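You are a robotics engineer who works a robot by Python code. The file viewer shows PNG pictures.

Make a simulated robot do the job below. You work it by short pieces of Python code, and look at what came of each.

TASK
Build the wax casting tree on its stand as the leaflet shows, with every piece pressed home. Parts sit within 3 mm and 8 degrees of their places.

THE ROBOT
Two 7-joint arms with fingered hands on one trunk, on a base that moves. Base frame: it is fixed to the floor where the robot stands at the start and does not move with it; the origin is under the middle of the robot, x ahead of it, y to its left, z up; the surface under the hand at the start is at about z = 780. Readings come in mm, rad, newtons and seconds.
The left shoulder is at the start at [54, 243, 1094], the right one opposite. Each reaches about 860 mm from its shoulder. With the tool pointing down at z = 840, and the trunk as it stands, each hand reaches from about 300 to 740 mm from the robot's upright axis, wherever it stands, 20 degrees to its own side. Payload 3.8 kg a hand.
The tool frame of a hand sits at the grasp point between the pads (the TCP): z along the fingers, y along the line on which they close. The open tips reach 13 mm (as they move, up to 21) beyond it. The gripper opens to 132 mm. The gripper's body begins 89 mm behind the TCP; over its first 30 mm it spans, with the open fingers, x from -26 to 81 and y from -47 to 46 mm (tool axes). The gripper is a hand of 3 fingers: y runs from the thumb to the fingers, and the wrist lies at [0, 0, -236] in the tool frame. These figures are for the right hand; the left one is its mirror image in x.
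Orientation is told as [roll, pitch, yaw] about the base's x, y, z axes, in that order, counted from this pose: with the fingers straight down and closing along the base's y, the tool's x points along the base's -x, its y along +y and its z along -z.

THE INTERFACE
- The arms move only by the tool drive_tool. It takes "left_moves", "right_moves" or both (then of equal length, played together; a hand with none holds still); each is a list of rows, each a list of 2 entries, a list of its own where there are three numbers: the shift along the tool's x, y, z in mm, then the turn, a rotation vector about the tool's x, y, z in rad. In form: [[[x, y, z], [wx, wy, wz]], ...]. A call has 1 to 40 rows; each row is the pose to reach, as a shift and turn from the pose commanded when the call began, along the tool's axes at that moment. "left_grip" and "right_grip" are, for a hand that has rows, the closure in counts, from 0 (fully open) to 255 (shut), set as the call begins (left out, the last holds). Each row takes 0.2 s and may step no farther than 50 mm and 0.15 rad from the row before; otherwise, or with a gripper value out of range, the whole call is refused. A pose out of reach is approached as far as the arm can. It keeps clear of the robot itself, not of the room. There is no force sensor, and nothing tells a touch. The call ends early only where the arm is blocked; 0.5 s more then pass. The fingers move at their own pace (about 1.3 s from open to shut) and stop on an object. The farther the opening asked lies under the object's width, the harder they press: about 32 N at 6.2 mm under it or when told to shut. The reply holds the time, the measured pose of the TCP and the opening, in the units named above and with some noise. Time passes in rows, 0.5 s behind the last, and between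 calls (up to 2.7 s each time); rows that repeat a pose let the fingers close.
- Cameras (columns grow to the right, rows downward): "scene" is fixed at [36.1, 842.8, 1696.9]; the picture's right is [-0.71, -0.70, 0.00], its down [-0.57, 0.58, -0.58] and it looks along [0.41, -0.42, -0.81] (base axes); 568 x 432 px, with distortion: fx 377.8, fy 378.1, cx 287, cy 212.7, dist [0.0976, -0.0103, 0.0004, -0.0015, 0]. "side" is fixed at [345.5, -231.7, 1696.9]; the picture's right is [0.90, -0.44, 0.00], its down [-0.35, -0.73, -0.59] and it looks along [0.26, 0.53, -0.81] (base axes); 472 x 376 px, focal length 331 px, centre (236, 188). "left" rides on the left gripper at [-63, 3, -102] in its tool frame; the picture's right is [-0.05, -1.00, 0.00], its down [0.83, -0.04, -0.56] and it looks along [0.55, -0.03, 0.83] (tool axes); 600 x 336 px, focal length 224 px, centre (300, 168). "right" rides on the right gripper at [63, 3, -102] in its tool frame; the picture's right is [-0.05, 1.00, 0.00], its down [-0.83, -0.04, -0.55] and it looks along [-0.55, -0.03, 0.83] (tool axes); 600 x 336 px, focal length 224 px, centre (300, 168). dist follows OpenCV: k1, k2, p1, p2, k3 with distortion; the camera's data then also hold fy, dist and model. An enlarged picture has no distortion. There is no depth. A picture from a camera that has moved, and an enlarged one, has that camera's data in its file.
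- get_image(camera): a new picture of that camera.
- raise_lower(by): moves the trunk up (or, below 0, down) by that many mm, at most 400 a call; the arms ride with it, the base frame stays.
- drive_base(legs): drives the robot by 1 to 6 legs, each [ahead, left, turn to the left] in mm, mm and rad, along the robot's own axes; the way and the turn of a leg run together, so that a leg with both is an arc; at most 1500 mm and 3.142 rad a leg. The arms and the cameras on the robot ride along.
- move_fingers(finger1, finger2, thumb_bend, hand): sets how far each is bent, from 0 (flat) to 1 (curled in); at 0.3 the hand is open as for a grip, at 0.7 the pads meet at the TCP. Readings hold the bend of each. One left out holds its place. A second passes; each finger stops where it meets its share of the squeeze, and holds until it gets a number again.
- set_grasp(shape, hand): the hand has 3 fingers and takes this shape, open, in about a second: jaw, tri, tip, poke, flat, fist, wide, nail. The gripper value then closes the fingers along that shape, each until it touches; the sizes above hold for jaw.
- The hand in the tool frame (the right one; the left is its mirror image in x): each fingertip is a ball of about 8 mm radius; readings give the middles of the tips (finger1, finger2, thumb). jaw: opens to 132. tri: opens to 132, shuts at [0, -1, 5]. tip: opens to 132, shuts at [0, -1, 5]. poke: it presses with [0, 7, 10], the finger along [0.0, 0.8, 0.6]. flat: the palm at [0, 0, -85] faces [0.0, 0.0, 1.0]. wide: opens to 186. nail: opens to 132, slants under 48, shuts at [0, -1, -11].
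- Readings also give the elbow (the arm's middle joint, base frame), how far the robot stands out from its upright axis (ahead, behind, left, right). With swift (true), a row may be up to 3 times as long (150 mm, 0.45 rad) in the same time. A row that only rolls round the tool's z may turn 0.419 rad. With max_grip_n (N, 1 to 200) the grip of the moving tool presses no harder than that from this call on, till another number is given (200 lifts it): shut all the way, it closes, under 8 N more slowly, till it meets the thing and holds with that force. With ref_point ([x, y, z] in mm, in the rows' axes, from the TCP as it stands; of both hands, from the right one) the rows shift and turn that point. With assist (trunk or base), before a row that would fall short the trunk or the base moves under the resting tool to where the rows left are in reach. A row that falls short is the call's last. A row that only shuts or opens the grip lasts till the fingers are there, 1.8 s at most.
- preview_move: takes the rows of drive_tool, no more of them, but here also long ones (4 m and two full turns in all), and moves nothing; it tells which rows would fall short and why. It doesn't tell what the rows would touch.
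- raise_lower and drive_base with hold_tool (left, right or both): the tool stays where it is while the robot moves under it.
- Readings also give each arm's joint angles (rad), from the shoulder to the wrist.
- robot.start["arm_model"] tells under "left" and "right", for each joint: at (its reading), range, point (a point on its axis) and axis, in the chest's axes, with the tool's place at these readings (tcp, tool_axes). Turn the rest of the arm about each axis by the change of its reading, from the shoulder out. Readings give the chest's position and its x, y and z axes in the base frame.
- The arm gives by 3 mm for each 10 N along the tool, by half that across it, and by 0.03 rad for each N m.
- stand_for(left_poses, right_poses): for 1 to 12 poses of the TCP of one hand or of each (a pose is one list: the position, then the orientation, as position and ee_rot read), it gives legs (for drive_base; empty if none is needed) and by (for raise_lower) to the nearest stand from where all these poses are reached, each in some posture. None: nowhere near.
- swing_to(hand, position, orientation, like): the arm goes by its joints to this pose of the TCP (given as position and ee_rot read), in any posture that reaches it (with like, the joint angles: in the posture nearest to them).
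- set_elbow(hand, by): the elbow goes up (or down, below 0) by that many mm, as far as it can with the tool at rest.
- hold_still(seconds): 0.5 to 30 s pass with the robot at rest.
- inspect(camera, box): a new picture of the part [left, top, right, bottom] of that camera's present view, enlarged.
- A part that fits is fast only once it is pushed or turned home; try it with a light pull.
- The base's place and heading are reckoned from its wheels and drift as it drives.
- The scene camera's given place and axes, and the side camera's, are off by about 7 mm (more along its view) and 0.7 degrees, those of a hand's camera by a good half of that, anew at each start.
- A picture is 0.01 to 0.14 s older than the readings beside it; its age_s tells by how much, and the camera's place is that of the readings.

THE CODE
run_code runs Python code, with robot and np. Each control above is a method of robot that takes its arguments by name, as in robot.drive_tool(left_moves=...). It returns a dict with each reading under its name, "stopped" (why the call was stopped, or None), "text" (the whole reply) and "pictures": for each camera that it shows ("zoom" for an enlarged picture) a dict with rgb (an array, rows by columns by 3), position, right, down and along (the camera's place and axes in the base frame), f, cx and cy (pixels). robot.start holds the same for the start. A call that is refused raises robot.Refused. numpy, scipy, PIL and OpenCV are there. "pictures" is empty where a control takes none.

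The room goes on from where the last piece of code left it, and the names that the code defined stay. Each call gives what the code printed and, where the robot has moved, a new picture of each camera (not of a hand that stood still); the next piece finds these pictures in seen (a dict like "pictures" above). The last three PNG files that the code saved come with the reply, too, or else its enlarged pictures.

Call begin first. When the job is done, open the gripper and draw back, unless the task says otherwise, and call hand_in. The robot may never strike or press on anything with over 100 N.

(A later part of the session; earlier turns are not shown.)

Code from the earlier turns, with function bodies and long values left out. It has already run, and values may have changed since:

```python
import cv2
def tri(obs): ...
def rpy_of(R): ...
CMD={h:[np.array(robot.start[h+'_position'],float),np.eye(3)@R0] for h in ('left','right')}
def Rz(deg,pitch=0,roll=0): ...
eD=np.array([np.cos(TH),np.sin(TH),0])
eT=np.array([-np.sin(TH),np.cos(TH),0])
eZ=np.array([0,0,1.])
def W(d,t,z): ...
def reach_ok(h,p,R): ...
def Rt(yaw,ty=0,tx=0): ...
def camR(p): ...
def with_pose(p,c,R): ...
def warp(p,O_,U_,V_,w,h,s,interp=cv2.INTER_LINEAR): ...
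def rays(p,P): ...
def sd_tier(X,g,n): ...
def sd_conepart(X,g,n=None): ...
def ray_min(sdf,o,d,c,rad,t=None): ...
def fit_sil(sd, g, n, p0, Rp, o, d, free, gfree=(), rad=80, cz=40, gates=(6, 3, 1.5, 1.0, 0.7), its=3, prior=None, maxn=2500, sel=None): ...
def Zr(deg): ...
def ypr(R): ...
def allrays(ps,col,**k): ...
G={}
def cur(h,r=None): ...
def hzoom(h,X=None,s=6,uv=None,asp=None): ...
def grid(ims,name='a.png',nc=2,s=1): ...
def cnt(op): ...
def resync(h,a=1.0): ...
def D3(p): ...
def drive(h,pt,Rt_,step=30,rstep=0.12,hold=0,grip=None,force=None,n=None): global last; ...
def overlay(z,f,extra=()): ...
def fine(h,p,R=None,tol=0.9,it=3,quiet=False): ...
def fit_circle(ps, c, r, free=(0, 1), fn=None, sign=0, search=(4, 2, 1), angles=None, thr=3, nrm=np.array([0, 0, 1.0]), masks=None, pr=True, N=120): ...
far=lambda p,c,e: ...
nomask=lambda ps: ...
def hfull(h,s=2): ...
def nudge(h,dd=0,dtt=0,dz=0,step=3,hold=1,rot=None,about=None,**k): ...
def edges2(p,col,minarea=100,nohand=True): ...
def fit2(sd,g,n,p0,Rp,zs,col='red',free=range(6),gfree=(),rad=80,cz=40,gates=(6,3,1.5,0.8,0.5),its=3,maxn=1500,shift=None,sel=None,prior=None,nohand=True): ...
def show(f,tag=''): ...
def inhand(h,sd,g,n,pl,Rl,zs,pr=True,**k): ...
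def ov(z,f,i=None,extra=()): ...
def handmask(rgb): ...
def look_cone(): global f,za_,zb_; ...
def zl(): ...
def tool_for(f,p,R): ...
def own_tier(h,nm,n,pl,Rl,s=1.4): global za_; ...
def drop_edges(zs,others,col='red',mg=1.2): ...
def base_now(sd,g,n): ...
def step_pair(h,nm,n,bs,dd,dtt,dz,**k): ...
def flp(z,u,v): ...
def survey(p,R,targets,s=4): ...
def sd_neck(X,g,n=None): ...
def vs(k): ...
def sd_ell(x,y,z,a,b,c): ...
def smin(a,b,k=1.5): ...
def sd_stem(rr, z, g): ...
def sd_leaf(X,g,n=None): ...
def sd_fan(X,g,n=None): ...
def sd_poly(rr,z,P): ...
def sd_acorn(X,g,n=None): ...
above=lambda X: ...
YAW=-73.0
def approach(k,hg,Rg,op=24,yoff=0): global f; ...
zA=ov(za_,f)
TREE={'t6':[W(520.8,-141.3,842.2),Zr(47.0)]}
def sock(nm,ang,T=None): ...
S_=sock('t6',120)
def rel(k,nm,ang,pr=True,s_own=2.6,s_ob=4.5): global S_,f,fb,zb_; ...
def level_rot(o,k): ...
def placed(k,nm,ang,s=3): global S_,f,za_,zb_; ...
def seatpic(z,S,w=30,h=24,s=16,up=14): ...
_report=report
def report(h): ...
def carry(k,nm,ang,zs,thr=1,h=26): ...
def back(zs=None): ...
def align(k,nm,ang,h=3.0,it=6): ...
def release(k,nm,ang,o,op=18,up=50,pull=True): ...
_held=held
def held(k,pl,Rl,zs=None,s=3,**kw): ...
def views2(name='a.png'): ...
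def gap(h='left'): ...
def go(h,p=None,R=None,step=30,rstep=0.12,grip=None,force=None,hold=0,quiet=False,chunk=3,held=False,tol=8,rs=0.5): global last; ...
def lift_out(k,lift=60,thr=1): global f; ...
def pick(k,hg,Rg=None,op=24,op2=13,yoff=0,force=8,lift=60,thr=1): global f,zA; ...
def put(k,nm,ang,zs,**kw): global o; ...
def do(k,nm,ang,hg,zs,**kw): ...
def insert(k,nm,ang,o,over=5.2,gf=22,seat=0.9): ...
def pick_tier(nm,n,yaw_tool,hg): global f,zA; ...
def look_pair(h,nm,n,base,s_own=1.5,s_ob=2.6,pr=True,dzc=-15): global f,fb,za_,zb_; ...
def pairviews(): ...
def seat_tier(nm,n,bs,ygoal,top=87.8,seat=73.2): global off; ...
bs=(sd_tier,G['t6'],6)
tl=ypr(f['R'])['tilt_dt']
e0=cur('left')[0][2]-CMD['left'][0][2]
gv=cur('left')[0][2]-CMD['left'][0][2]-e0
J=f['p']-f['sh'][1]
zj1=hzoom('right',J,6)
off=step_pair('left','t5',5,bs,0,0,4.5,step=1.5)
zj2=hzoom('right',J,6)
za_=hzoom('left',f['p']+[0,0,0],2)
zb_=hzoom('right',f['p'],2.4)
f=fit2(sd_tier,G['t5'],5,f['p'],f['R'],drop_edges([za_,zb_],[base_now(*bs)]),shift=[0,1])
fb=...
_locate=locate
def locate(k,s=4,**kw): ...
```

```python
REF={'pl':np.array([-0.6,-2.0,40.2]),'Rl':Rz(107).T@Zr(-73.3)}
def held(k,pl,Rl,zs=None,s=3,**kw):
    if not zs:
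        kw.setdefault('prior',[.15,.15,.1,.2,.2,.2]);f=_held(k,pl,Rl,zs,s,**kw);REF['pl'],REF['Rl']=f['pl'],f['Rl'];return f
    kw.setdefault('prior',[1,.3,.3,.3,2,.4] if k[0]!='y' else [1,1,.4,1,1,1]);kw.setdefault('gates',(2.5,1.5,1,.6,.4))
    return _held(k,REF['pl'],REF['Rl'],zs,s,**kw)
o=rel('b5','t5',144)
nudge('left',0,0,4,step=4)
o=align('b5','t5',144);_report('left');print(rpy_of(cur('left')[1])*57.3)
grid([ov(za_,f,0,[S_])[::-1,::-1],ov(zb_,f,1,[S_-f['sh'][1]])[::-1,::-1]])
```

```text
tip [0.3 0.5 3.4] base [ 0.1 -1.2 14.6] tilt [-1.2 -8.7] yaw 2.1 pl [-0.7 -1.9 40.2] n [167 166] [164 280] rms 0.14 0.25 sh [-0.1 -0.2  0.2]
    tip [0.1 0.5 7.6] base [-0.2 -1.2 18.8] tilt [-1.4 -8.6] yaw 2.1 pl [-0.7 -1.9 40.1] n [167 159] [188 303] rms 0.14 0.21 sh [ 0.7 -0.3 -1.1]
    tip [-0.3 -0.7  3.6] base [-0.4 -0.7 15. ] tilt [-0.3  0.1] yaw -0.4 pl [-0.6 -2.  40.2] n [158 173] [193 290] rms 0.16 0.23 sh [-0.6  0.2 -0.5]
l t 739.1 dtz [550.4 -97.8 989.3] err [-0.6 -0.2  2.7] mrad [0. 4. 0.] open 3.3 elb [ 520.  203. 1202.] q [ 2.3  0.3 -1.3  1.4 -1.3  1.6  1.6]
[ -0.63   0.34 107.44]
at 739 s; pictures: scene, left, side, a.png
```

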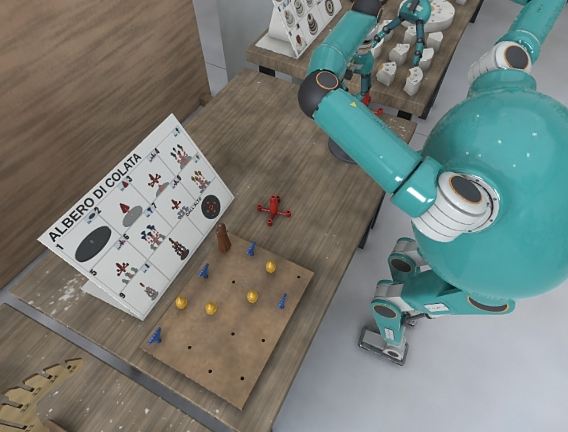

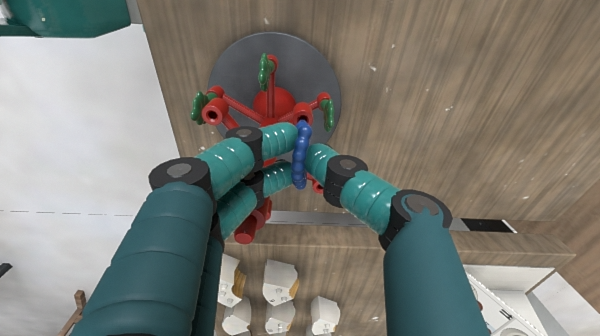

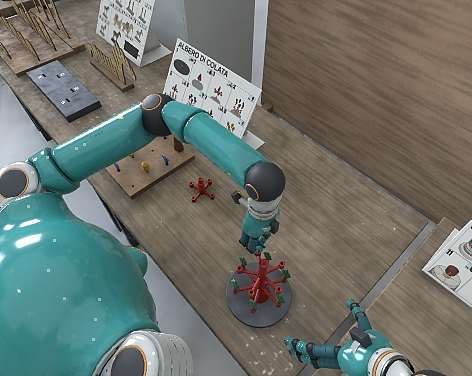

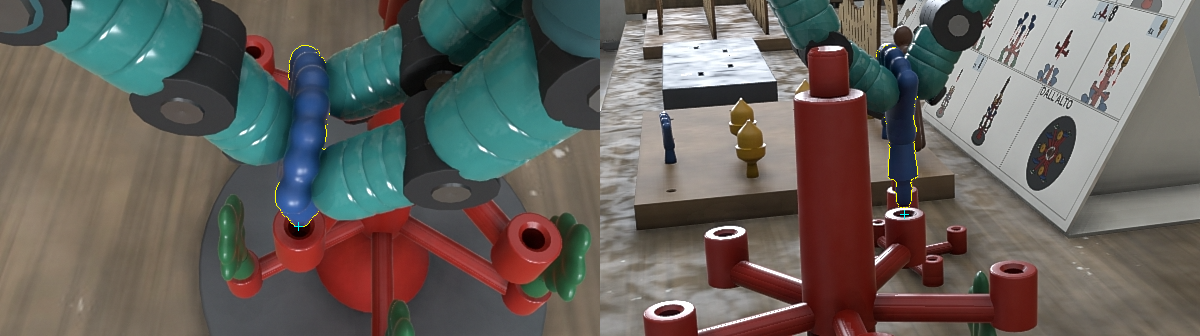

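```python
PULL=[False]
def held(k,pl,Rl,zs=None,s=3,**kw):
    if not zs:
        kw.setdefault('prior',[.15,.15,.1,.2,.2,.2]);f=_held(k,pl,Rl,zs,s,**kw);REF['pl'],REF['Rl']=f['pl'],f['Rl'];return f
    pr=[1,.3,.3,.3,2,.4] if k[0]!='y' else [1,1,.4,1,1,1]
    if PULL[0]: pr[2]=3;kw.setdefault('gates',(3.5,2,1,.6,.4))
    kw.setdefault('prior',pr);kw.setdefault('gates',(2.5,1.5,1,.6,.4))
    return _held(k,REF['pl']+[0,0,1.0*PULL[0]],REF['Rl'],zs,s,**kw)
def release(k,nm,ang,o,op=18,up=50,pull=True):
    nudge('left',0,0,max(o['give'],0),step=2)
    if pull:
        nudge('left',0,0,0,grip=255,force=3,hold=2);nudge('left',0,0,4,step=1.4);PULL[0]=True
        try: o2=rel(k,nm,ang)
        finally: PULL[0]=False
        print('    pull: slid in fingers',round(f['pl'][2]-REF['pl'][2],1),'rose',round(o2['base'][2]-o['base'][2],1))
        assert o2['base'][2]<o['base'][2]+1.1,'came up'
    go('left',grip=cnt(op),hold=2,quiet=True)
    go('left',CMD['left'][0]+[0,0,up],step=10,hold=1,quiet=True)
    placed(k,nm,ang)
o=insert('b5','t5',144,o);release('b5','t5',144,o,op=19);views2()
```

```text
tip [-0.2 -0.5 -5. ] base [-0.3 -0.5  6.4] tilt [-0.2  0.2] yaw -0.5 pl [-0.7 -2.  40.1] n [139 137] [188 287] rms 0.15 0.2 sh [-1.1 -0.5 -1.6]
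    tip [-0.  -0.5 -8.8] base [-0.2 -0.4  2.6] tilt [-1.   0.2] yaw -0.3 pl [-0.7 -2.5 40.2] n [133 141] [192 287] rms 0.15 0.21 sh [-0.6  0.3  0.7]
    tip [  0.3  -0.2 -10.9] base [ 0.2 -0.2  0.5] tilt [-0.3  0.1] yaw -0.1 pl [-0.4 -1.8 39.8] n [123 138] [162 317] rms 0.14 0.21 sh [-0.7 -0.3 -0.7]
    give 2.2 mm
    tip [ -0.   -0.3 -10.6] base [-0.  -0.3  0.8] tilt [0.1 0.1] yaw -0.1 pl [-0.7 -2.1 40.1] n [143 144] [197 293] rms 0.14 0.21 sh [ 0.6 -0.1 -0.5]
    pull: slid in fingers -0.1 rose 0.3
  PLACED b5 t5 144 off [-0.  -0.3  1.5] {'yaw': -73.26, 'tilt_dt': array([0.03, 0.35])} [327 198] tier [ 522.  -140.7  916.7]
at 750 s; pictures: scene, left, side, a.png
```

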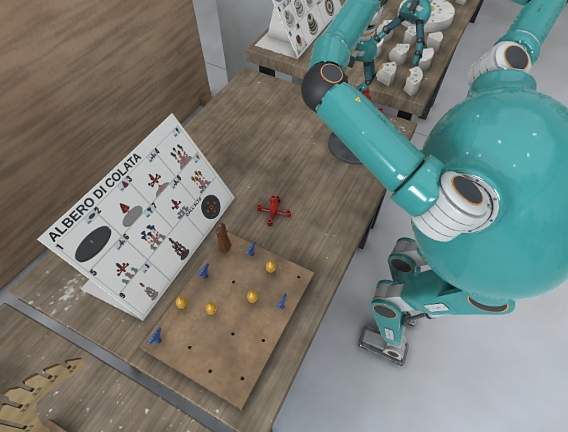

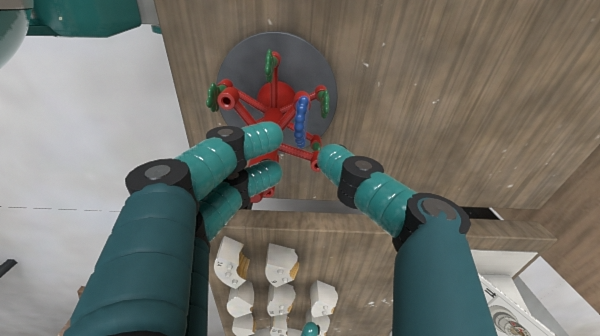

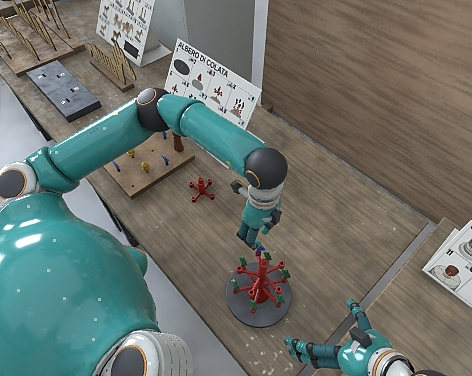

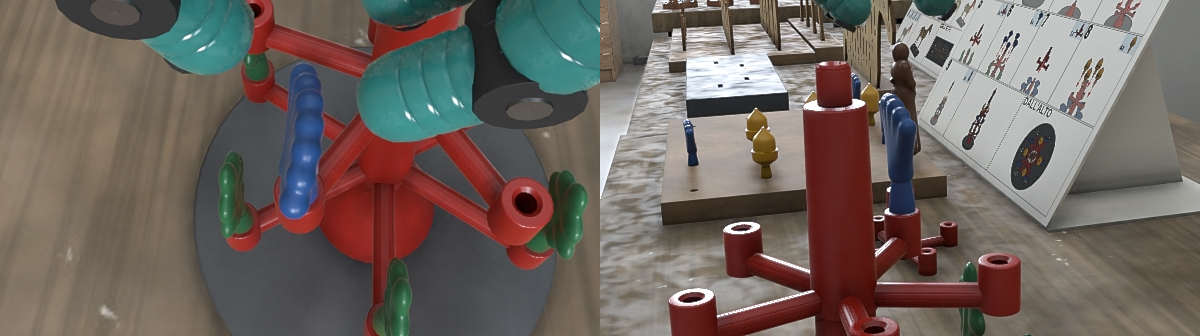

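```python
def pulltest(k,nm,ang,o):
    nudge('left',0,0,0,grip=255,force=3,hold=2);z0_=f['pl'][2];dz=4
    for i in range(4):
        nudge('left',0,0,dz,step=1.4);PULL[0]=True;dz=2
        try: o2=rel(k,nm,ang,pr=False)
        finally: PULL[0]=False
        sl=f['pl'][2]-REF['pl'][2];ro=o2['base'][2]-o['base'][2];print('    pull: slid in fingers',round(sl,1),'rose',round(ro,1))
        assert ro<1.4,'came up'
        if sl>1.3: return
    raise RuntimeError('pull unclear')
def release(k,nm,ang,o,op=19,up=50):
    nudge('left',0,0,max(o['give'],4),step=2)
    pulltest(k,nm,ang,o)
    go('left',grip=cnt(op),hold=2,quiet=True)
    go('left',CMD['left'][0]+[0,0,up],step=10,hold=1,quiet=True)
    placed(k,nm,ang)
pb,Rb=f['p'],f['R'];resync('left');pg=pb+[0,0,41]+2*Rz(107)[:,1]
fine('left',pg+[0,0,45],Rz(107),it=2,quiet=True);go('left',pg,step=10,hold=1);fine('left',pg,it=2,tol=1.2,quiet=True)
go('left',grip=255,force=20,hold=6)
pt,Rr=cur('left');f=held('b5',Rr.T@(pb-pt),Rr.T@Rb);o=rel('b5','t5',144);REF['pl']=f['pl']
e0=cur('left')[0][2]-CMD['left'][0][2];nudge('left',0,0,-5,step=1.2,hold=2);o=rel('b5','t5',144);o['give']=cur('left')[0][2]-CMD['left'][0][2]-e0;print('give',o['give'])
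release('b5','t5',144,o)
grid([seatpic(hzoom('right',S_+[0,0,5],6),S_-f['sh'][1])],nc=1)
```

```text
dtz [553.95 -95.92 935.93] {'yaw': -73.18, 'tilt_dt': array([0.29, 0.33])} ('tool', array([ 0.42, -1.73, 40.97])) rms 0.13 [160] [238] sh [] sd [0.06 0.09 0.09 0.18 0.14 0.15]
    tip [  0.1  -0.3 -10.7] base [ 0.1 -0.2  0.7] tilt [0.1 0.4] yaw -0.3 pl [ 0.6 -2.  41.1] n [132 146] [197 292] rms 0.14 0.22 sh [0.2 0.2 1.2]
    tip [ -0.   -0.4 -10.9] base [-0.  -0.3  0.5] tilt [0.1 0.4] yaw -0.3 pl [ 0.7 -1.9 40.9] n [126 154] [170 307] rms 0.14 0.23 sh [-0.6 -0.3 -0.8]
give 3.2000000000000455
    pull: slid in fingers 1.4 rose 0.0
  PLACED b5 t5 144 off [-0.   0.1  1.6] {'yaw': -73.07, 'tilt_dt': array([0.07, 0.05])} [328 183] tier [ 520.9 -142.1  916.6]
at 765 s; pictures: scene, left, side, a.png
```

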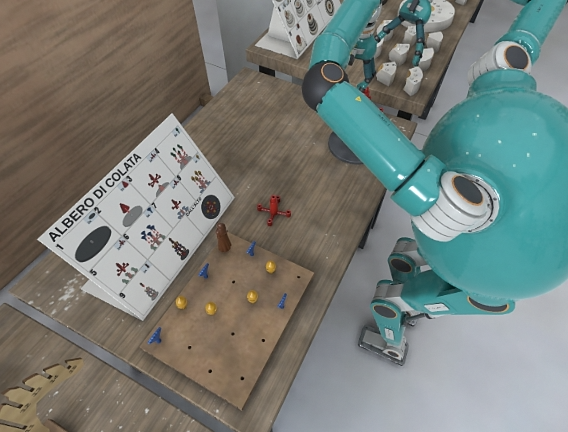

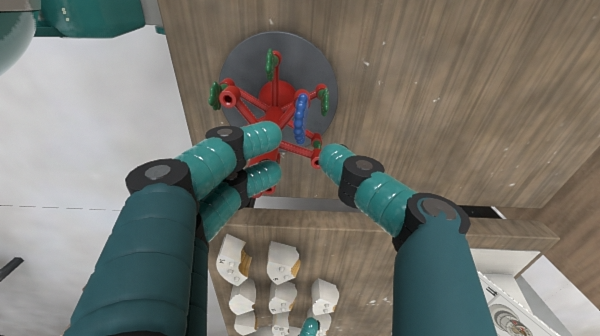

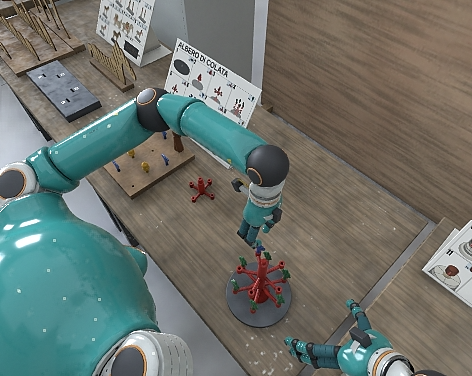

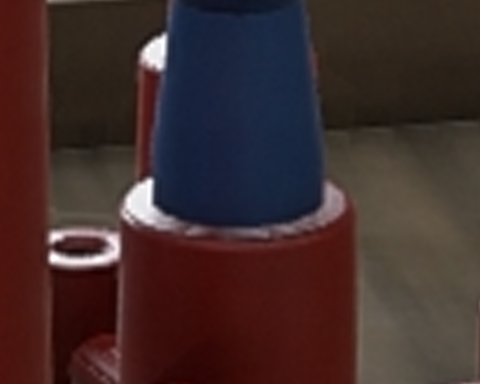

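```python
back(1060)
go('right',W(458,-315,1020),Rt(82,-42),chunk=1,hold=1)
pick('b4',37,yoff=2,op2=15);put('b4','t5',216,1060)
```

```text
b4 dtz [665.36 686.92 802.5 ] {'yaw': -73.12, 'tilt_dt': array([0., 0.])}  rms 0.16 [450] [580] sh [] sd [0.03 0.06 0.16]
   bulge check: as leaflet [450] 0.16 reversed [214] 0.22
  b4 dtz [666.02 688.4  802.5 ] {'yaw': -73.37, 'tilt_dt': array([0., 0.])}  rms 0.16 [304] [470] sh [] sd [0.04 0.09 0.2 ]
  b4 dtz [665.13 689.14 802.5 ] {'yaw': -73.35, 'tilt_dt': array([0., 0.])}  rms 0.15 [301] [481] sh [] sd [0.04 0.08 0.2 ]
  grip 5.6 [[-12.3, 8.2, 4.9], [11.7, 9.3, 4.7], [0.3, -11.2, 2.6]]
   dtz [665.03 689.23 822.62] {'yaw': -73.27, 'tilt_dt': array([0.09, 0.08])} ('tool', array([-0.25, -1.95, 41.78])) rms 0.17 [110] [244] sh [] sd [0.07 0.09 0.09 0.17 0.16 0.19]
    tip [ 0.8  1.3 15.4] base [ 1.1  1.2 26.8] tilt [ 1.5 -0.3] yaw -1.6 pl [-0.5 -3.2 42.1] n [163 198] [172 271] rms 0.15 0.22 sh [-0.3 -0.2  0.2]
    tip [ 0.2 -0.   2.3] base [ 0.6 -0.1 13.7] tilt [ 1.8 -0.5] yaw -1.4 pl [-0.5 -3.1 42.1] n [168 171] [153 274] rms 0.17 0.23 sh [-0.5 -0.1 -0.6]
    tip [0.2 0.3 2.4] base [ 0.1  0.4 13.8] tilt [-0.3  0.2] yaw 0.0 pl [-0.5 -3.2 42.1] n [172 186] [141 280] rms 0.16 0.18 sh [-0.7 -0.4 -0.5]
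    tip [-0.2 -0.2 -3.5] base [-0.3 -0.   7.9] tilt [-0.9  0.6] yaw -0.1 pl [-0.3 -3.6 42.1] n [141 160] [129 285] rms 0.16 0.18 sh [ 0.8  0.2 -0.4]
    tip [-0.1 -0.2 -9.1] base [-0.3 -0.1  2.3] tilt [-0.9  0.5] yaw -0.1 pl [-0.3 -3.6 42.2] n [151 157] [140 295] rms 0.17 0.2 sh [-0.8  0.  -0. ]
    tip [ -0.   -0.2 -10.7] base [-0.1 -0.1  0.7] tilt [-0.2  0.2] yaw -0.2 pl [-0.4 -3.2 41.9] n [138 165] [133 294] rms 0.16 0.21 sh [ 1.3  0.1 -0.7]
    give 3.1 mm
    pull: slid in fingers 3.2 rose 0.2
  PLACED b4 t5 216 off [-0.  -0.3  0.9] {'yaw': -73.78, 'tilt_dt': array([0.38, 0.37])} [240 189] tier [ 520.9 -142.5  917. ]
l t 818.4 dtz [ 483.4  -99.8 1030.5] err [-0.4 -0.7  0.6] mrad [-4.  4. -1.] open 20.1 elb [ 506.  198. 1233.] q [ 2.4  0.3 -1.2  1.6 -1.2  1.6  1.8]
at 818 s; pictures: scene, right, left, side, a.png
```

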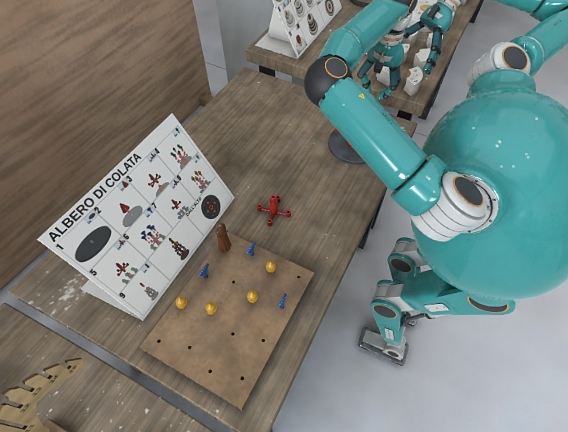

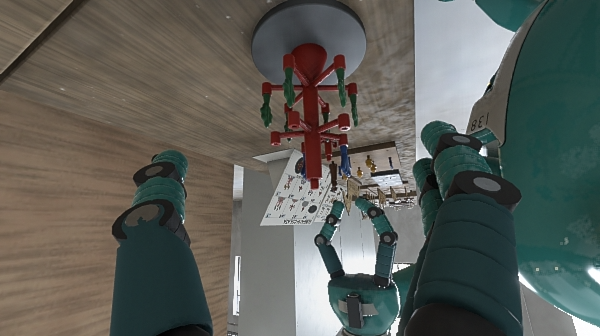

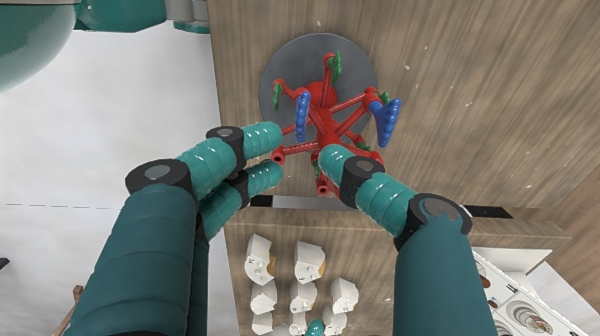

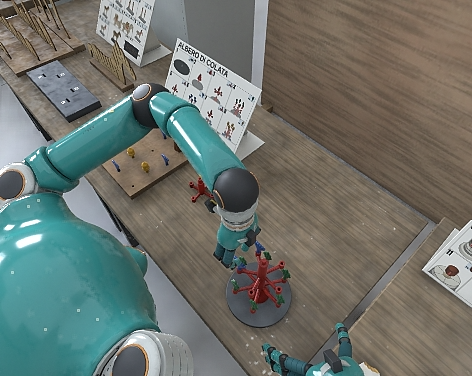

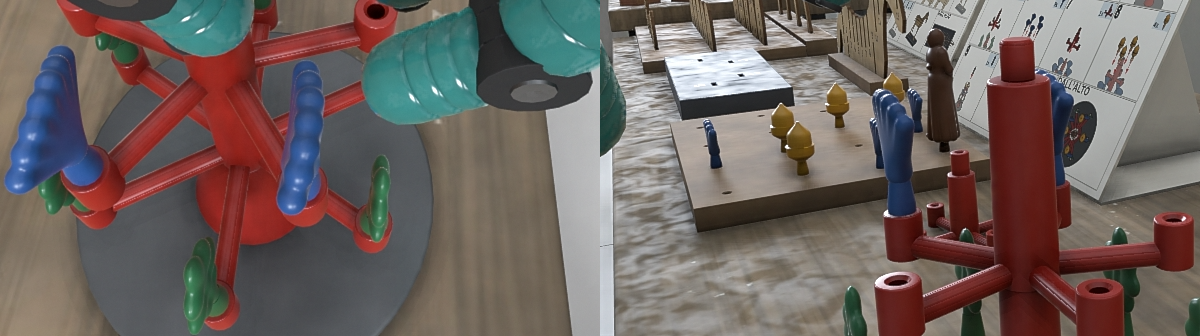

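```python
back(1060)
go('left',W(480,470,950),Rz(17),quiet=True)
print(reach_ok('left',W(457,487,843),Rz(-73)))
go('left',W(457,487,930),Rz(-73),quiet=True);_report('left')
pick('b3',37,Rg=Rz(-73),yoff=-2,op2=15);_report('left')
carry('b3','t5',72,1065,h=30);o=rel('b3','t5',72);_report('left')
grid([zA,ov(za_,f,0,[S_])[::-1,::-1],ov(zb_,f,1,[S_-f['sh'][1]])[::-1,::-1],hzoom('right',cur('left')[0],2.5)['rgb'][::-1,::-1]])
```

```text
True
l t 836.0 dtz [455.8 487.3 929.5] err [-1.2  0.3 -0.5] mrad [-0.  2.  1.] open 20.1 elb [ 179.  586. 1225.] q [ 1.7  2.2 -1.3  2.3 -1.3  1.4 -2.7]
  b3 dtz [456.35 487.29 802.5 ] {'yaw': -73.04, 'tilt_dt': array([0., 0.])}  rms 0.15 [321] [503] sh [] sd [0.04 0.07 0.17]
   bulge check: as leaflet [321] 0.15 reversed [194] 0.24
  b3 dtz [456.89 486.98 802.5 ] {'yaw': -72.71, 'tilt_dt': array([0., 0.])}  rms 0.13 [271] [469] sh [] sd [0.04 0.08 0.24]
  b3 dtz [456.15 487.22 802.5 ] {'yaw': -73.23, 'tilt_dt': array([0., 0.])}  rms 0.14 [273] [522] sh [] sd [0.04 0.07 0.22]
  grip 5.9 [[-12.2, 10.6, 4.6], [13.2, 10.8, 5.2], [-0.5, -11.0, 4.0]]
   dtz [456.34 489.9  820.94] {'yaw': -72.99, 'tilt_dt': array([-0.23,  0.1 ])} ('tool', array([ 0.85,  1.3 , 42.66])) rms 0.23 [102] [321] sh [] sd [0.08 0.1  0.09 0.18 0.17 0.18]
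l t 849.3 dtz [453.9 487.5 924.7] err [-1.4 -0.6  0.3] mrad [ 1. -2. -5.] open 5.9 elb [ 180.  585. 1222.] q [ 1.7  2.2 -1.4  2.3 -1.3  1.3 -2.7]
    tip [-2.4 -0.5 19.8] base [-1.5 -0.6 31.2] tilt [ 4.7 -0.4] yaw 0.2 pl [ 0.5 -1.9 42.6] n [149 251] [216 339] rms 0.13 0.23 sh [-0.3  0.  -1.5]
l t 862.4 dtz [ 574.7 -158.7 1005.7] err [ 1.8  0.5 -1.2] mrad [-5.  5.  0.] open 5.9 elb [ 489.  126. 1208.] q [ 2.4  0.1 -1.3  0.9 -1.3  1.7 -1.8]
at 862 s; pictures: scene, left, side, a.png
```

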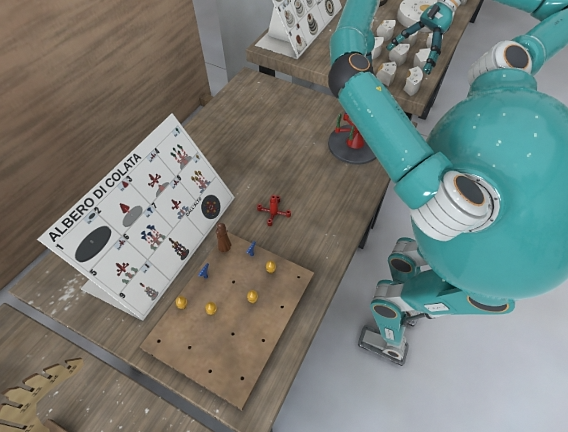

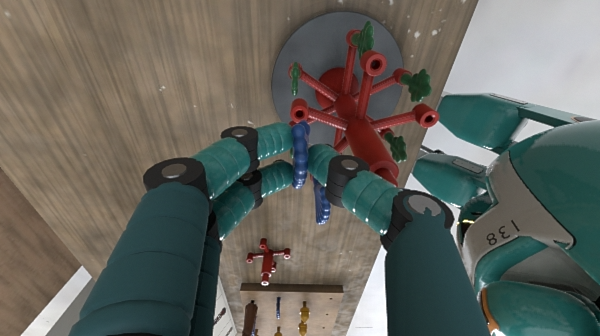

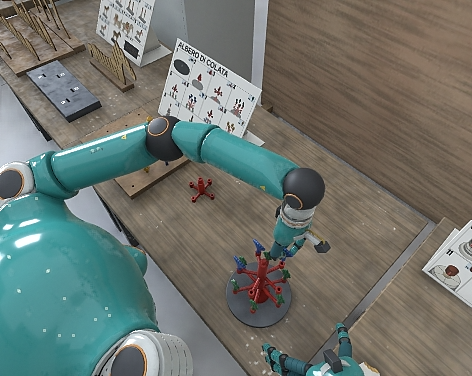

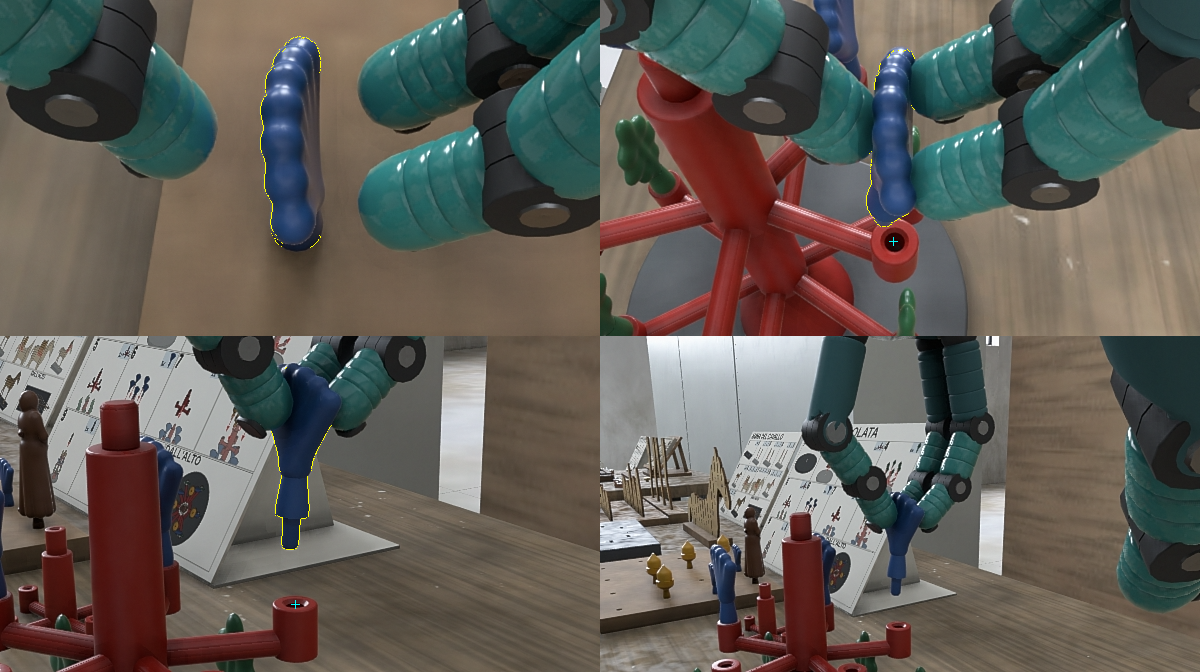

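```python
REF['pl'],REF['Rl']=f['pl'],f['Rl']
o=align('b3','t5',72);o=insert('b3','t5',72,o);release('b3','t5',72,o,op=17);_report('left');views2()
```

```text
tip [-2.5 -0.9 19.9] base [-1.6 -0.9 31.3] tilt [ 4.8 -0.2] yaw 0.4 pl [ 0.2 -1.9 42.3] n [130 251] [223 325] rms 0.13 0.23 sh [-0.2 -0.  -1.3]
    tip [-0.9  0.3  1.9] base [-0.9  0.2 13.3] tilt [-0.1 -0.4] yaw -0.1 pl [ 0.4 -2.  42.4] n [119 220] [187 333] rms 0.13 0.21 sh [-1.4  0.3 -0.5]
    tip [1.  0.  3.7] base [ 1.   0.  15.1] tilt [ 0.  -0.2] yaw -0.1 pl [ 0.2 -2.  42.3] n [129 229] [151 326] rms 0.14 0.22 sh [-2.4  0.6 -0.5]
    tip [-0.2 -0.8  3.5] base [-0.2 -0.9 14.9] tilt [ 0.1 -0.1] yaw -0.1 pl [ 0.2 -2.  42.3] n [126 229] [191 306] rms 0.13 0.21 sh [-1.6  0.2 -1.1]
    tip [-0.9 -0.1  3.7] base [-0.9 -0.1 15.1] tilt [-0.  -0.3] yaw -0.1 pl [ 0.3 -2.  42.3] n [126 232] [192 327] rms 0.13 0.22 sh [-0.6 -0.  -0.8]
    tip [0.1 0.7 2.4] base [ 0.1  0.7 13.8] tilt [ 0.1 -0.2] yaw -0.0 pl [ 0.4 -2.  42.3] n [119 225] [190 333] rms 0.13 0.21 sh [-2.   0.6 -0.4]
    tip [-0.1 -0.3 -2.1] base [-0.2 -0.4  9.3] tilt [-0.  -0.8] yaw 0.1 pl [ 0.8 -2.  42.3] n [113 192] [208 333] rms 0.13 0.22 sh [-0.5  0.1 -0.4]
    tip [ 0.2  0.7 -5.5] base [0.  0.7 5.9] tilt [-0.6 -0.1] yaw 0.1 pl [ 0.2 -1.5 42.4] n [108 173] [209 306] rms 0.15 0.22 sh [-0.5  0.1 -0.5]
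    tip [ 1.1  1.6 -9.1] base [0.8 1.7 2.3] tilt [-1.3  0.1] yaw -0.2 pl [ 0.1 -1.3 42.6] n [ 95 159] [224 316] rms 0.15 0.25 sh [ 0.2 -0.3 -0.7]
    tip [  0.6   0.6 -11. ] base [0.5 0.5 0.4] tilt [-0.3 -0.5] yaw 0.1 pl [ 0.6 -1.8 42.4] n [ 99 164] [163 322] rms 0.15 0.23 sh [-0.9 -0.1 -0.9]
    give 4.3 mm
    pull: slid in fingers 1.3 rose 0.2
    pull: slid in fingers 2.2 rose 0.2
  PLACED b3 t5 72 off [-0.1 -0.   0.7] {'yaw': -71.98, 'tilt_dt': array([0.2 , 0.15])} [244 246] tier [ 521.2 -140.8  916.5]
l t 878.0 dtz [ 571.4 -156.8 1031.9] err [0.  0.6 0.7] mrad [-2. -0. -0.] open 17.4 elb [ 484.  132. 1230.] q [ 2.4  0.1 -1.3  1.  -1.3  1.6 -1.7]
at 878 s; pictures: scene, left, side, a.png
```

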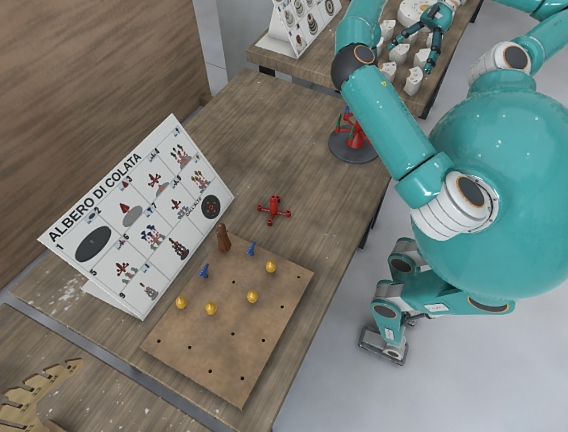

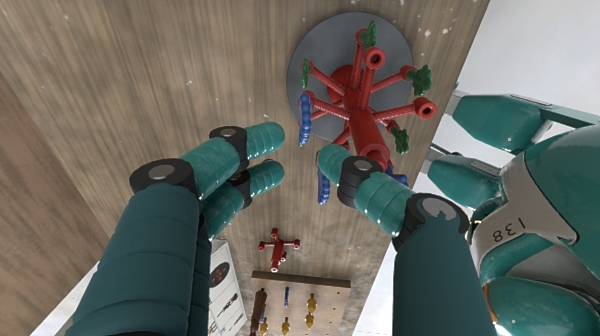

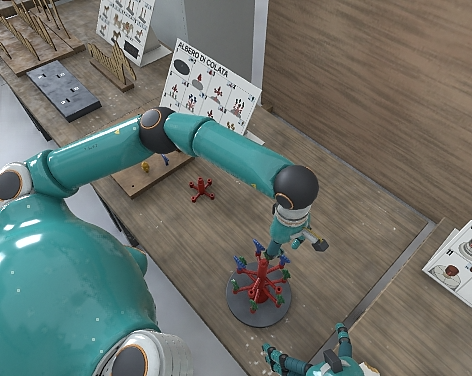

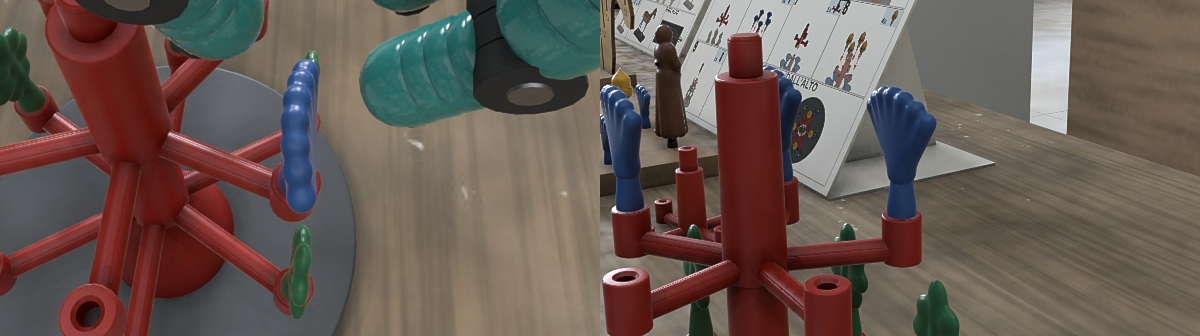

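```python
go('left',CMD['left'][0]+[0,0,35],quiet=True);go('left',W(540,120,1060),quiet=True)
go('left',W(520,300,1000),Rz(17),quiet=True)
FV=[]
def figshot(p,R,s=2.2):
    if not reach_ok('left',p,R): print('skip');return
    go('left',p,R,hold=2,quiet=True);z=hzoom('left',W(664,414,865),s);FV.append(z)
figshot(W(660,330,975),Rt(-73,25))
figshot(W(640,360,975),Rt(-28,15))
figshot(W(680,414,985),Rt(17,10))
figshot(W(680,480,975),Rt(62,20))
figshot(W(664,520,950),Rt(107,30))
figshot(W(600,500,950),Rt(150,25))
figshot(W(610,430,975),Rt(190,15));_report('left')
go('left',W(600,500,960),Rz(130),quiet=True)
grid([z['rgb'][::-1,::-1][:,130:470] for z in FV],nc=4)
```

```text
l t 909.1 dtz [608.4 429.9 975.4] err [-1.6 -0.1  0.4] mrad [-2.  0.  6.] open 17.4 elb [ 289.  589. 1201.] q [ 2.   1.9 -1.4  2.  -1.4  1.3  2.1]
at 913 s; pictures: scene, left, side, a.png
```

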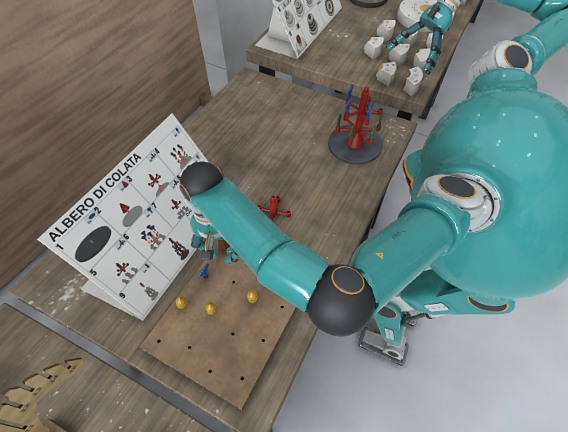

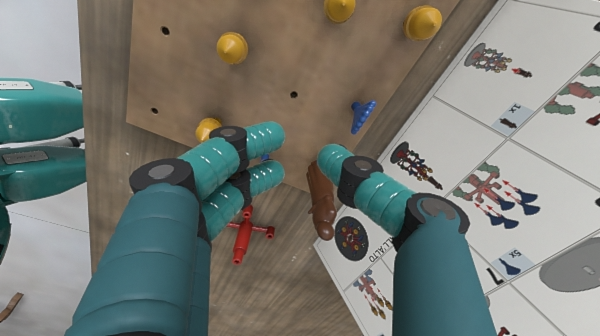

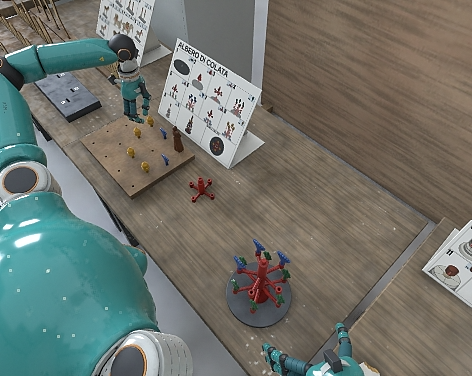

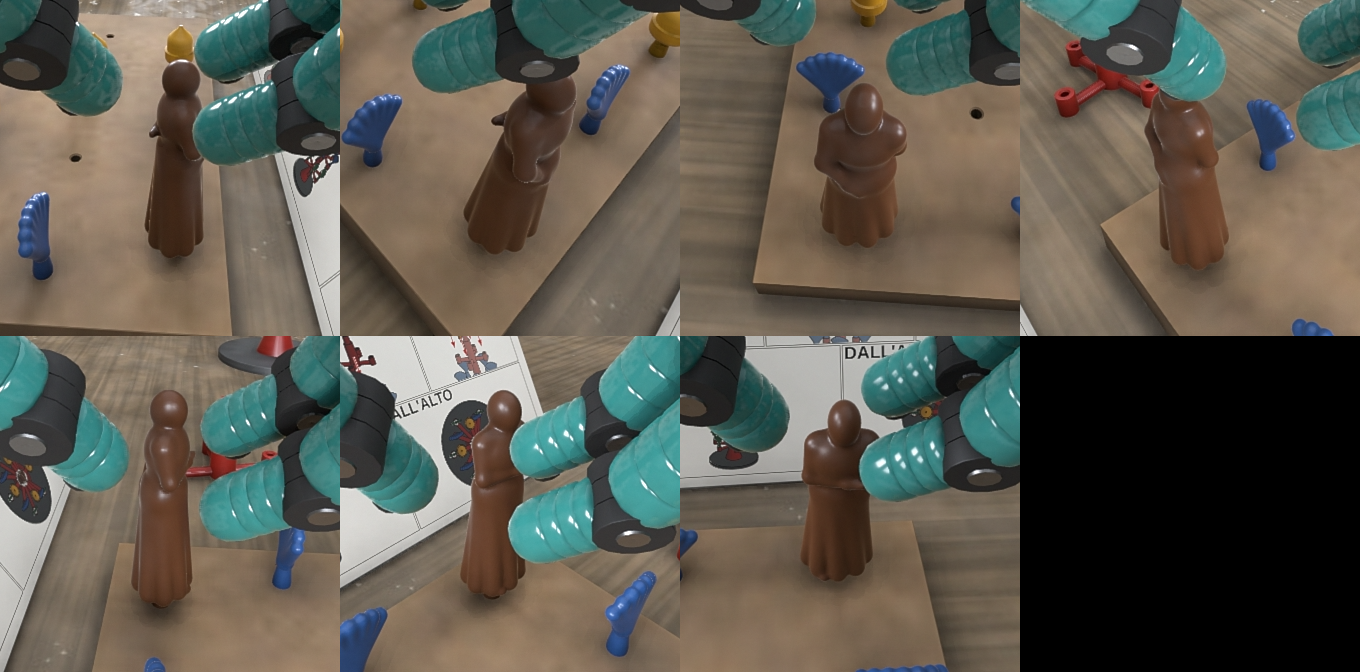

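```python
Hd,e=tri([flp(FV[0],310,80),flp(FV[4],299,74),flp(FV[6],293,88),flp(FV[2],314,108),flp(FV[5],295,75)]);print(D3(Hd),e)
def ruler(z,C,U_,w=70,z1=935,h=140,s=5):
    im=warp(z,np.array([C[0],C[1],z1])-U_*w/2,U_,-eZ,w,h,s)[0].copy()
    for a_ in range(5,h,10): cv2.line(im,(0,a_*s),(w*s,a_*s),(200,200,200),1);cv2.putText(im,str(z1-a_),(2,a_*s-2),0,.4,(255,255,0),1)
    for a_ in range(5,w,10): cv2.line(im,(a_*s,0),(a_*s,h*s),(255,255,255) if a_==w//2 else (160,160,160),1)
    return im
grid([ruler(FV[0],Hd,eD),ruler(FV[4],Hd,eD),ruler(FV[6],Hd,-eT),ruler(FV[2],Hd,-eT)],nc=4)
```

```text
[665.98 418.56 916.83] [1.6, 1.3, 1.2, 1.0, 0.6]
at 913 s; pictures: a.png
```

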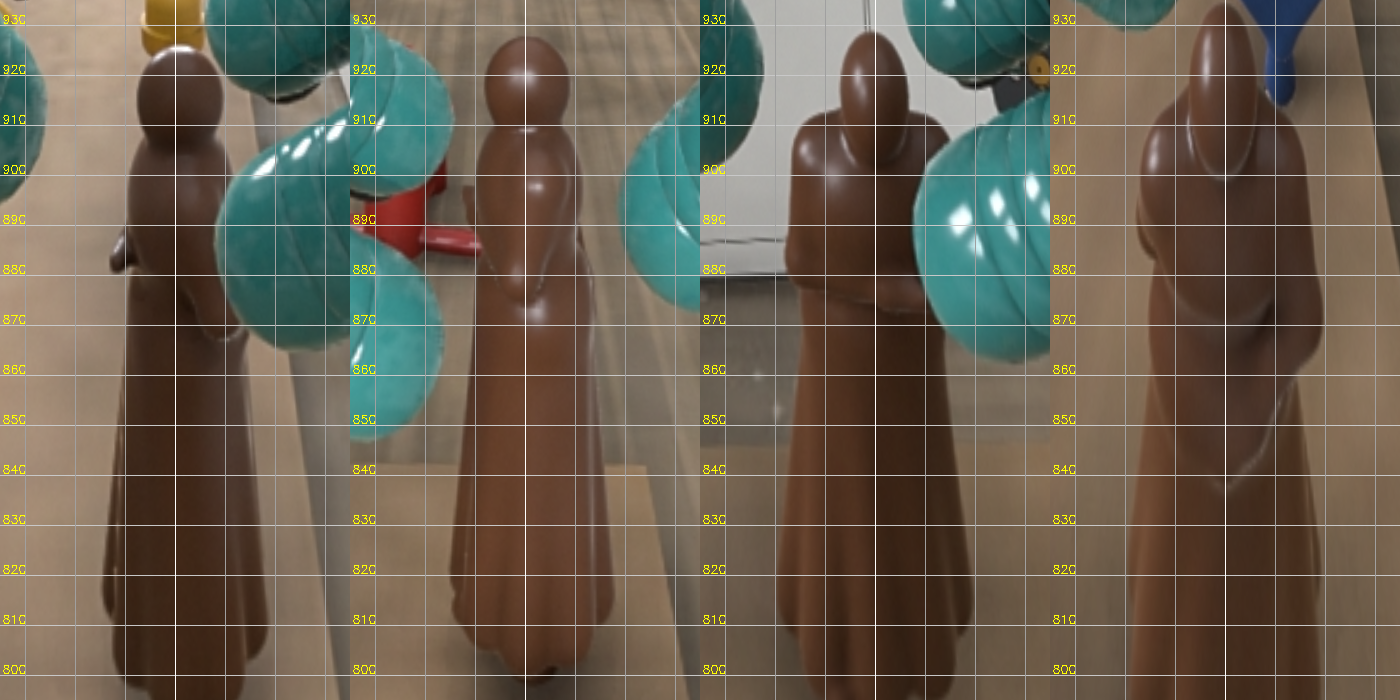

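```python
go('left',W(640,520,950),Rz(107),quiet=True)
pick('b2',37,yoff=2,op2=15)
go('left',W(560,520,940),step=20,held=1,quiet=True)
put('b2','t5',288,1060,op=17)
```

```text
b2 dtz [667.26 508.86 802.5 ] {'yaw': -73.36, 'tilt_dt': array([0., 0.])}  rms 0.15 [446] [463] sh [] sd [0.03 0.07 0.17]
   bulge check: as leaflet [446] 0.15 reversed [202] 0.22
  b2 dtz [667.42 508.88 802.5 ] {'yaw': -73.46, 'tilt_dt': array([0., 0.])}  rms 0.14 [331] [475] sh [] sd [0.04 0.08 0.19]
  b2 dtz [666.79 506.57 802.5 ] {'yaw': -73.45, 'tilt_dt': array([0., 0.])}  rms 0.14 [310] [461] sh [] sd [0.04 0.08 0.2 ]
  b2 dtz [666.54 509.26 802.5 ] {'yaw': -73.5, 'tilt_dt': array([0., 0.])}  rms 0.16 [332] [467] sh [] sd [0.04 0.09 0.19]
  grip 4.0 [[-12.1, 10.3, 5.7], [12.2, 9.2, 5.0], [0.2, -10.4, 3.3]]
   dtz [666.59 510.66 821.29] {'yaw': -73.35, 'tilt_dt': array([ 0.47, -0.  ])} ('tool', array([-1.44, -1.51, 40.21])) rms 0.17 [174] [246] sh [] sd [0.06 0.09 0.09 0.17 0.14 0.15]
    tip [-1.2  0.3 13.6] base [-1.   0.3 25. ] tilt [1.1 0. ] yaw 0.3 pl [-1.  -1.2 40.4] n [144 179] [304 306] rms 0.15 0.21 sh [0.7 1.5 0.7]
    tip [-0.3 -1.7  4. ] base [-0.1 -1.7 15.4] tilt [1.3 0. ] yaw 0.2 pl [-1.  -1.1 40.3] n [146 232] [275 269] rms 0.15 0.21 sh [-0.3  1.4 -0.1]
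    tip [-0.6  0.2  3.6] base [-0.2  0.1 15. ] tilt [ 2.1 -0.3] yaw -0.0 pl [-1.2 -0.6 40.4] n [178 223] [275 260] rms 0.15 0.21 sh [2.  0.7 0.1]
    tip [-0.4  0.3 -3.9] base [-0.1  0.2  7.5] tilt [ 1.5 -0.3] yaw -0.1 pl [-1.2 -1.  40.3] n [147 183] [255 252] rms 0.15 0.21 sh [ 0.7  0.8 -0.2]
    tip [-0.2  0.7 -8.8] base [0.  0.6 2.6] tilt [ 1.3 -0.1] yaw -0.0 pl [-1.1 -1.1 40.3] n [146 179] [262 240] rms 0.15 0.22 sh [-0.1  0.9  1. ]
    tip [ -0.3  -0.3 -10.6] base [-0.3 -0.3  0.8] tilt [0.1 0. ] yaw -0.1 pl [-0.8 -1.4 39.8] n [129 166] [249 230] rms 0.14 0.2 sh [ 1.3  0.6 -0.1]
    give 3.4 mm
    pull: slid in fingers 0.6 rose 0.3
    pull: slid in fingers 2.6 rose 1.2
  PLACED b2 t5 288 off [0.  0.1 0.7] {'yaw': -73.11, 'tilt_dt': array([ 0.25, -0.53])} [324 243] tier [ 521.4 -141.9  917.6]
l t 956.6 dtz [ 468.  -160.  1029.5] err [-0.7  0.4  0.1] mrad [-3.  3. -0.] open 15.9 elb [ 473.  140. 1268.] q [ 2.5  0.2 -1.4  1.3 -1.1  1.5  1.7]
at 957 s; pictures: scene, left, side, a.png
```

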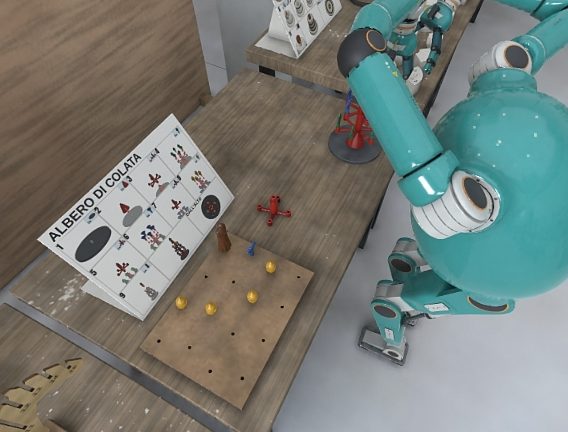

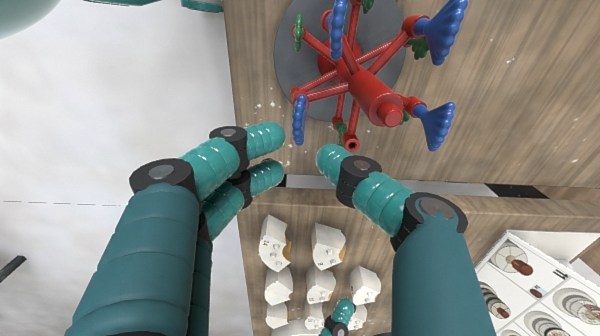

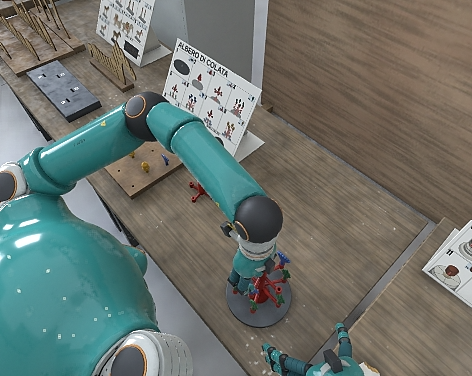

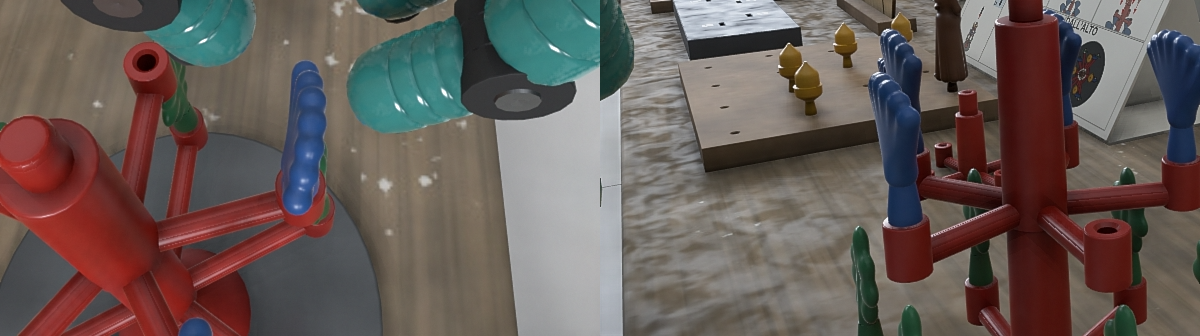

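```python
def regrip(k,nm,ang,hg,yoff=0,Rg=None,force=20):
    global f,o
    Rg=Rz(107) if Rg is None else Rg
    pb,Rb=f['p'],f['R'];resync('left');pg=pb+[0,0,hg+4]+yoff*Rg[:,1]
    fine('left',pg+[0,0,45],Rg,it=2,quiet=True);go('left',pg,step=10,hold=1);fine('left',pg,it=2,tol=1.2,quiet=True)
    go('left',grip=255,force=force,hold=6)
    pt,Rr=cur('left');f=held(k,Rr.T@(pb-pt),Rr.T@Rb);o=rel(k,nm,ang);REF['pl']=f['pl']
regrip('b2','t5',288,37,2)
Sx=S_-f['sh'][1];sp=lambda:seatpic(hzoom('right',Sx+[0,0,5],6),Sx,w=24,h=44,s=12,up=34)
e0=cur('left')[0][2]-CMD['left'][0][2];nudge('left',0,0,-5.5,step=1.2,hold=2);gv=cur('left')[0][2]-CMD['left'][0][2]-e0;print('give',gv);ims=[sp()]
nudge('left',0,0,5.5,step=2);ims.append(sp())
nudge('left',0,0,0,grip=255,force=3,hold=2);nudge('left',0,0,4,step=1.4);ims.append(sp())
go('left',grip=cnt(17),hold=2,quiet=True);go('left',CMD['left'][0]+[0,0,50],step=10,hold=1,quiet=True);ims.append(sp())
grid(ims,nc=4)
```

```text
dtz [ 469.57 -159.44  935.93] {'yaw': -73.12, 'tilt_dt': array([ 0.38, -0.54])} ('tool', array([-0.09, -1.87, 41.37])) rms 0.15 [134] [210] sh [] sd [0.06 0.1  0.1  0.18 0.14 0.16]
    tip [-1.4  1.1 -8.7] base [-1.1  0.9  2.7] tilt [ 1.8 -0.8] yaw -0.2 pl [-0.7 -0.9 41.6] n [123 130] [192 112] rms 0.16 0.26 sh [-0.7 -0.2 -0.4]
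give 3.900000000000091
at 971 s; pictures: scene, side, a.png
```

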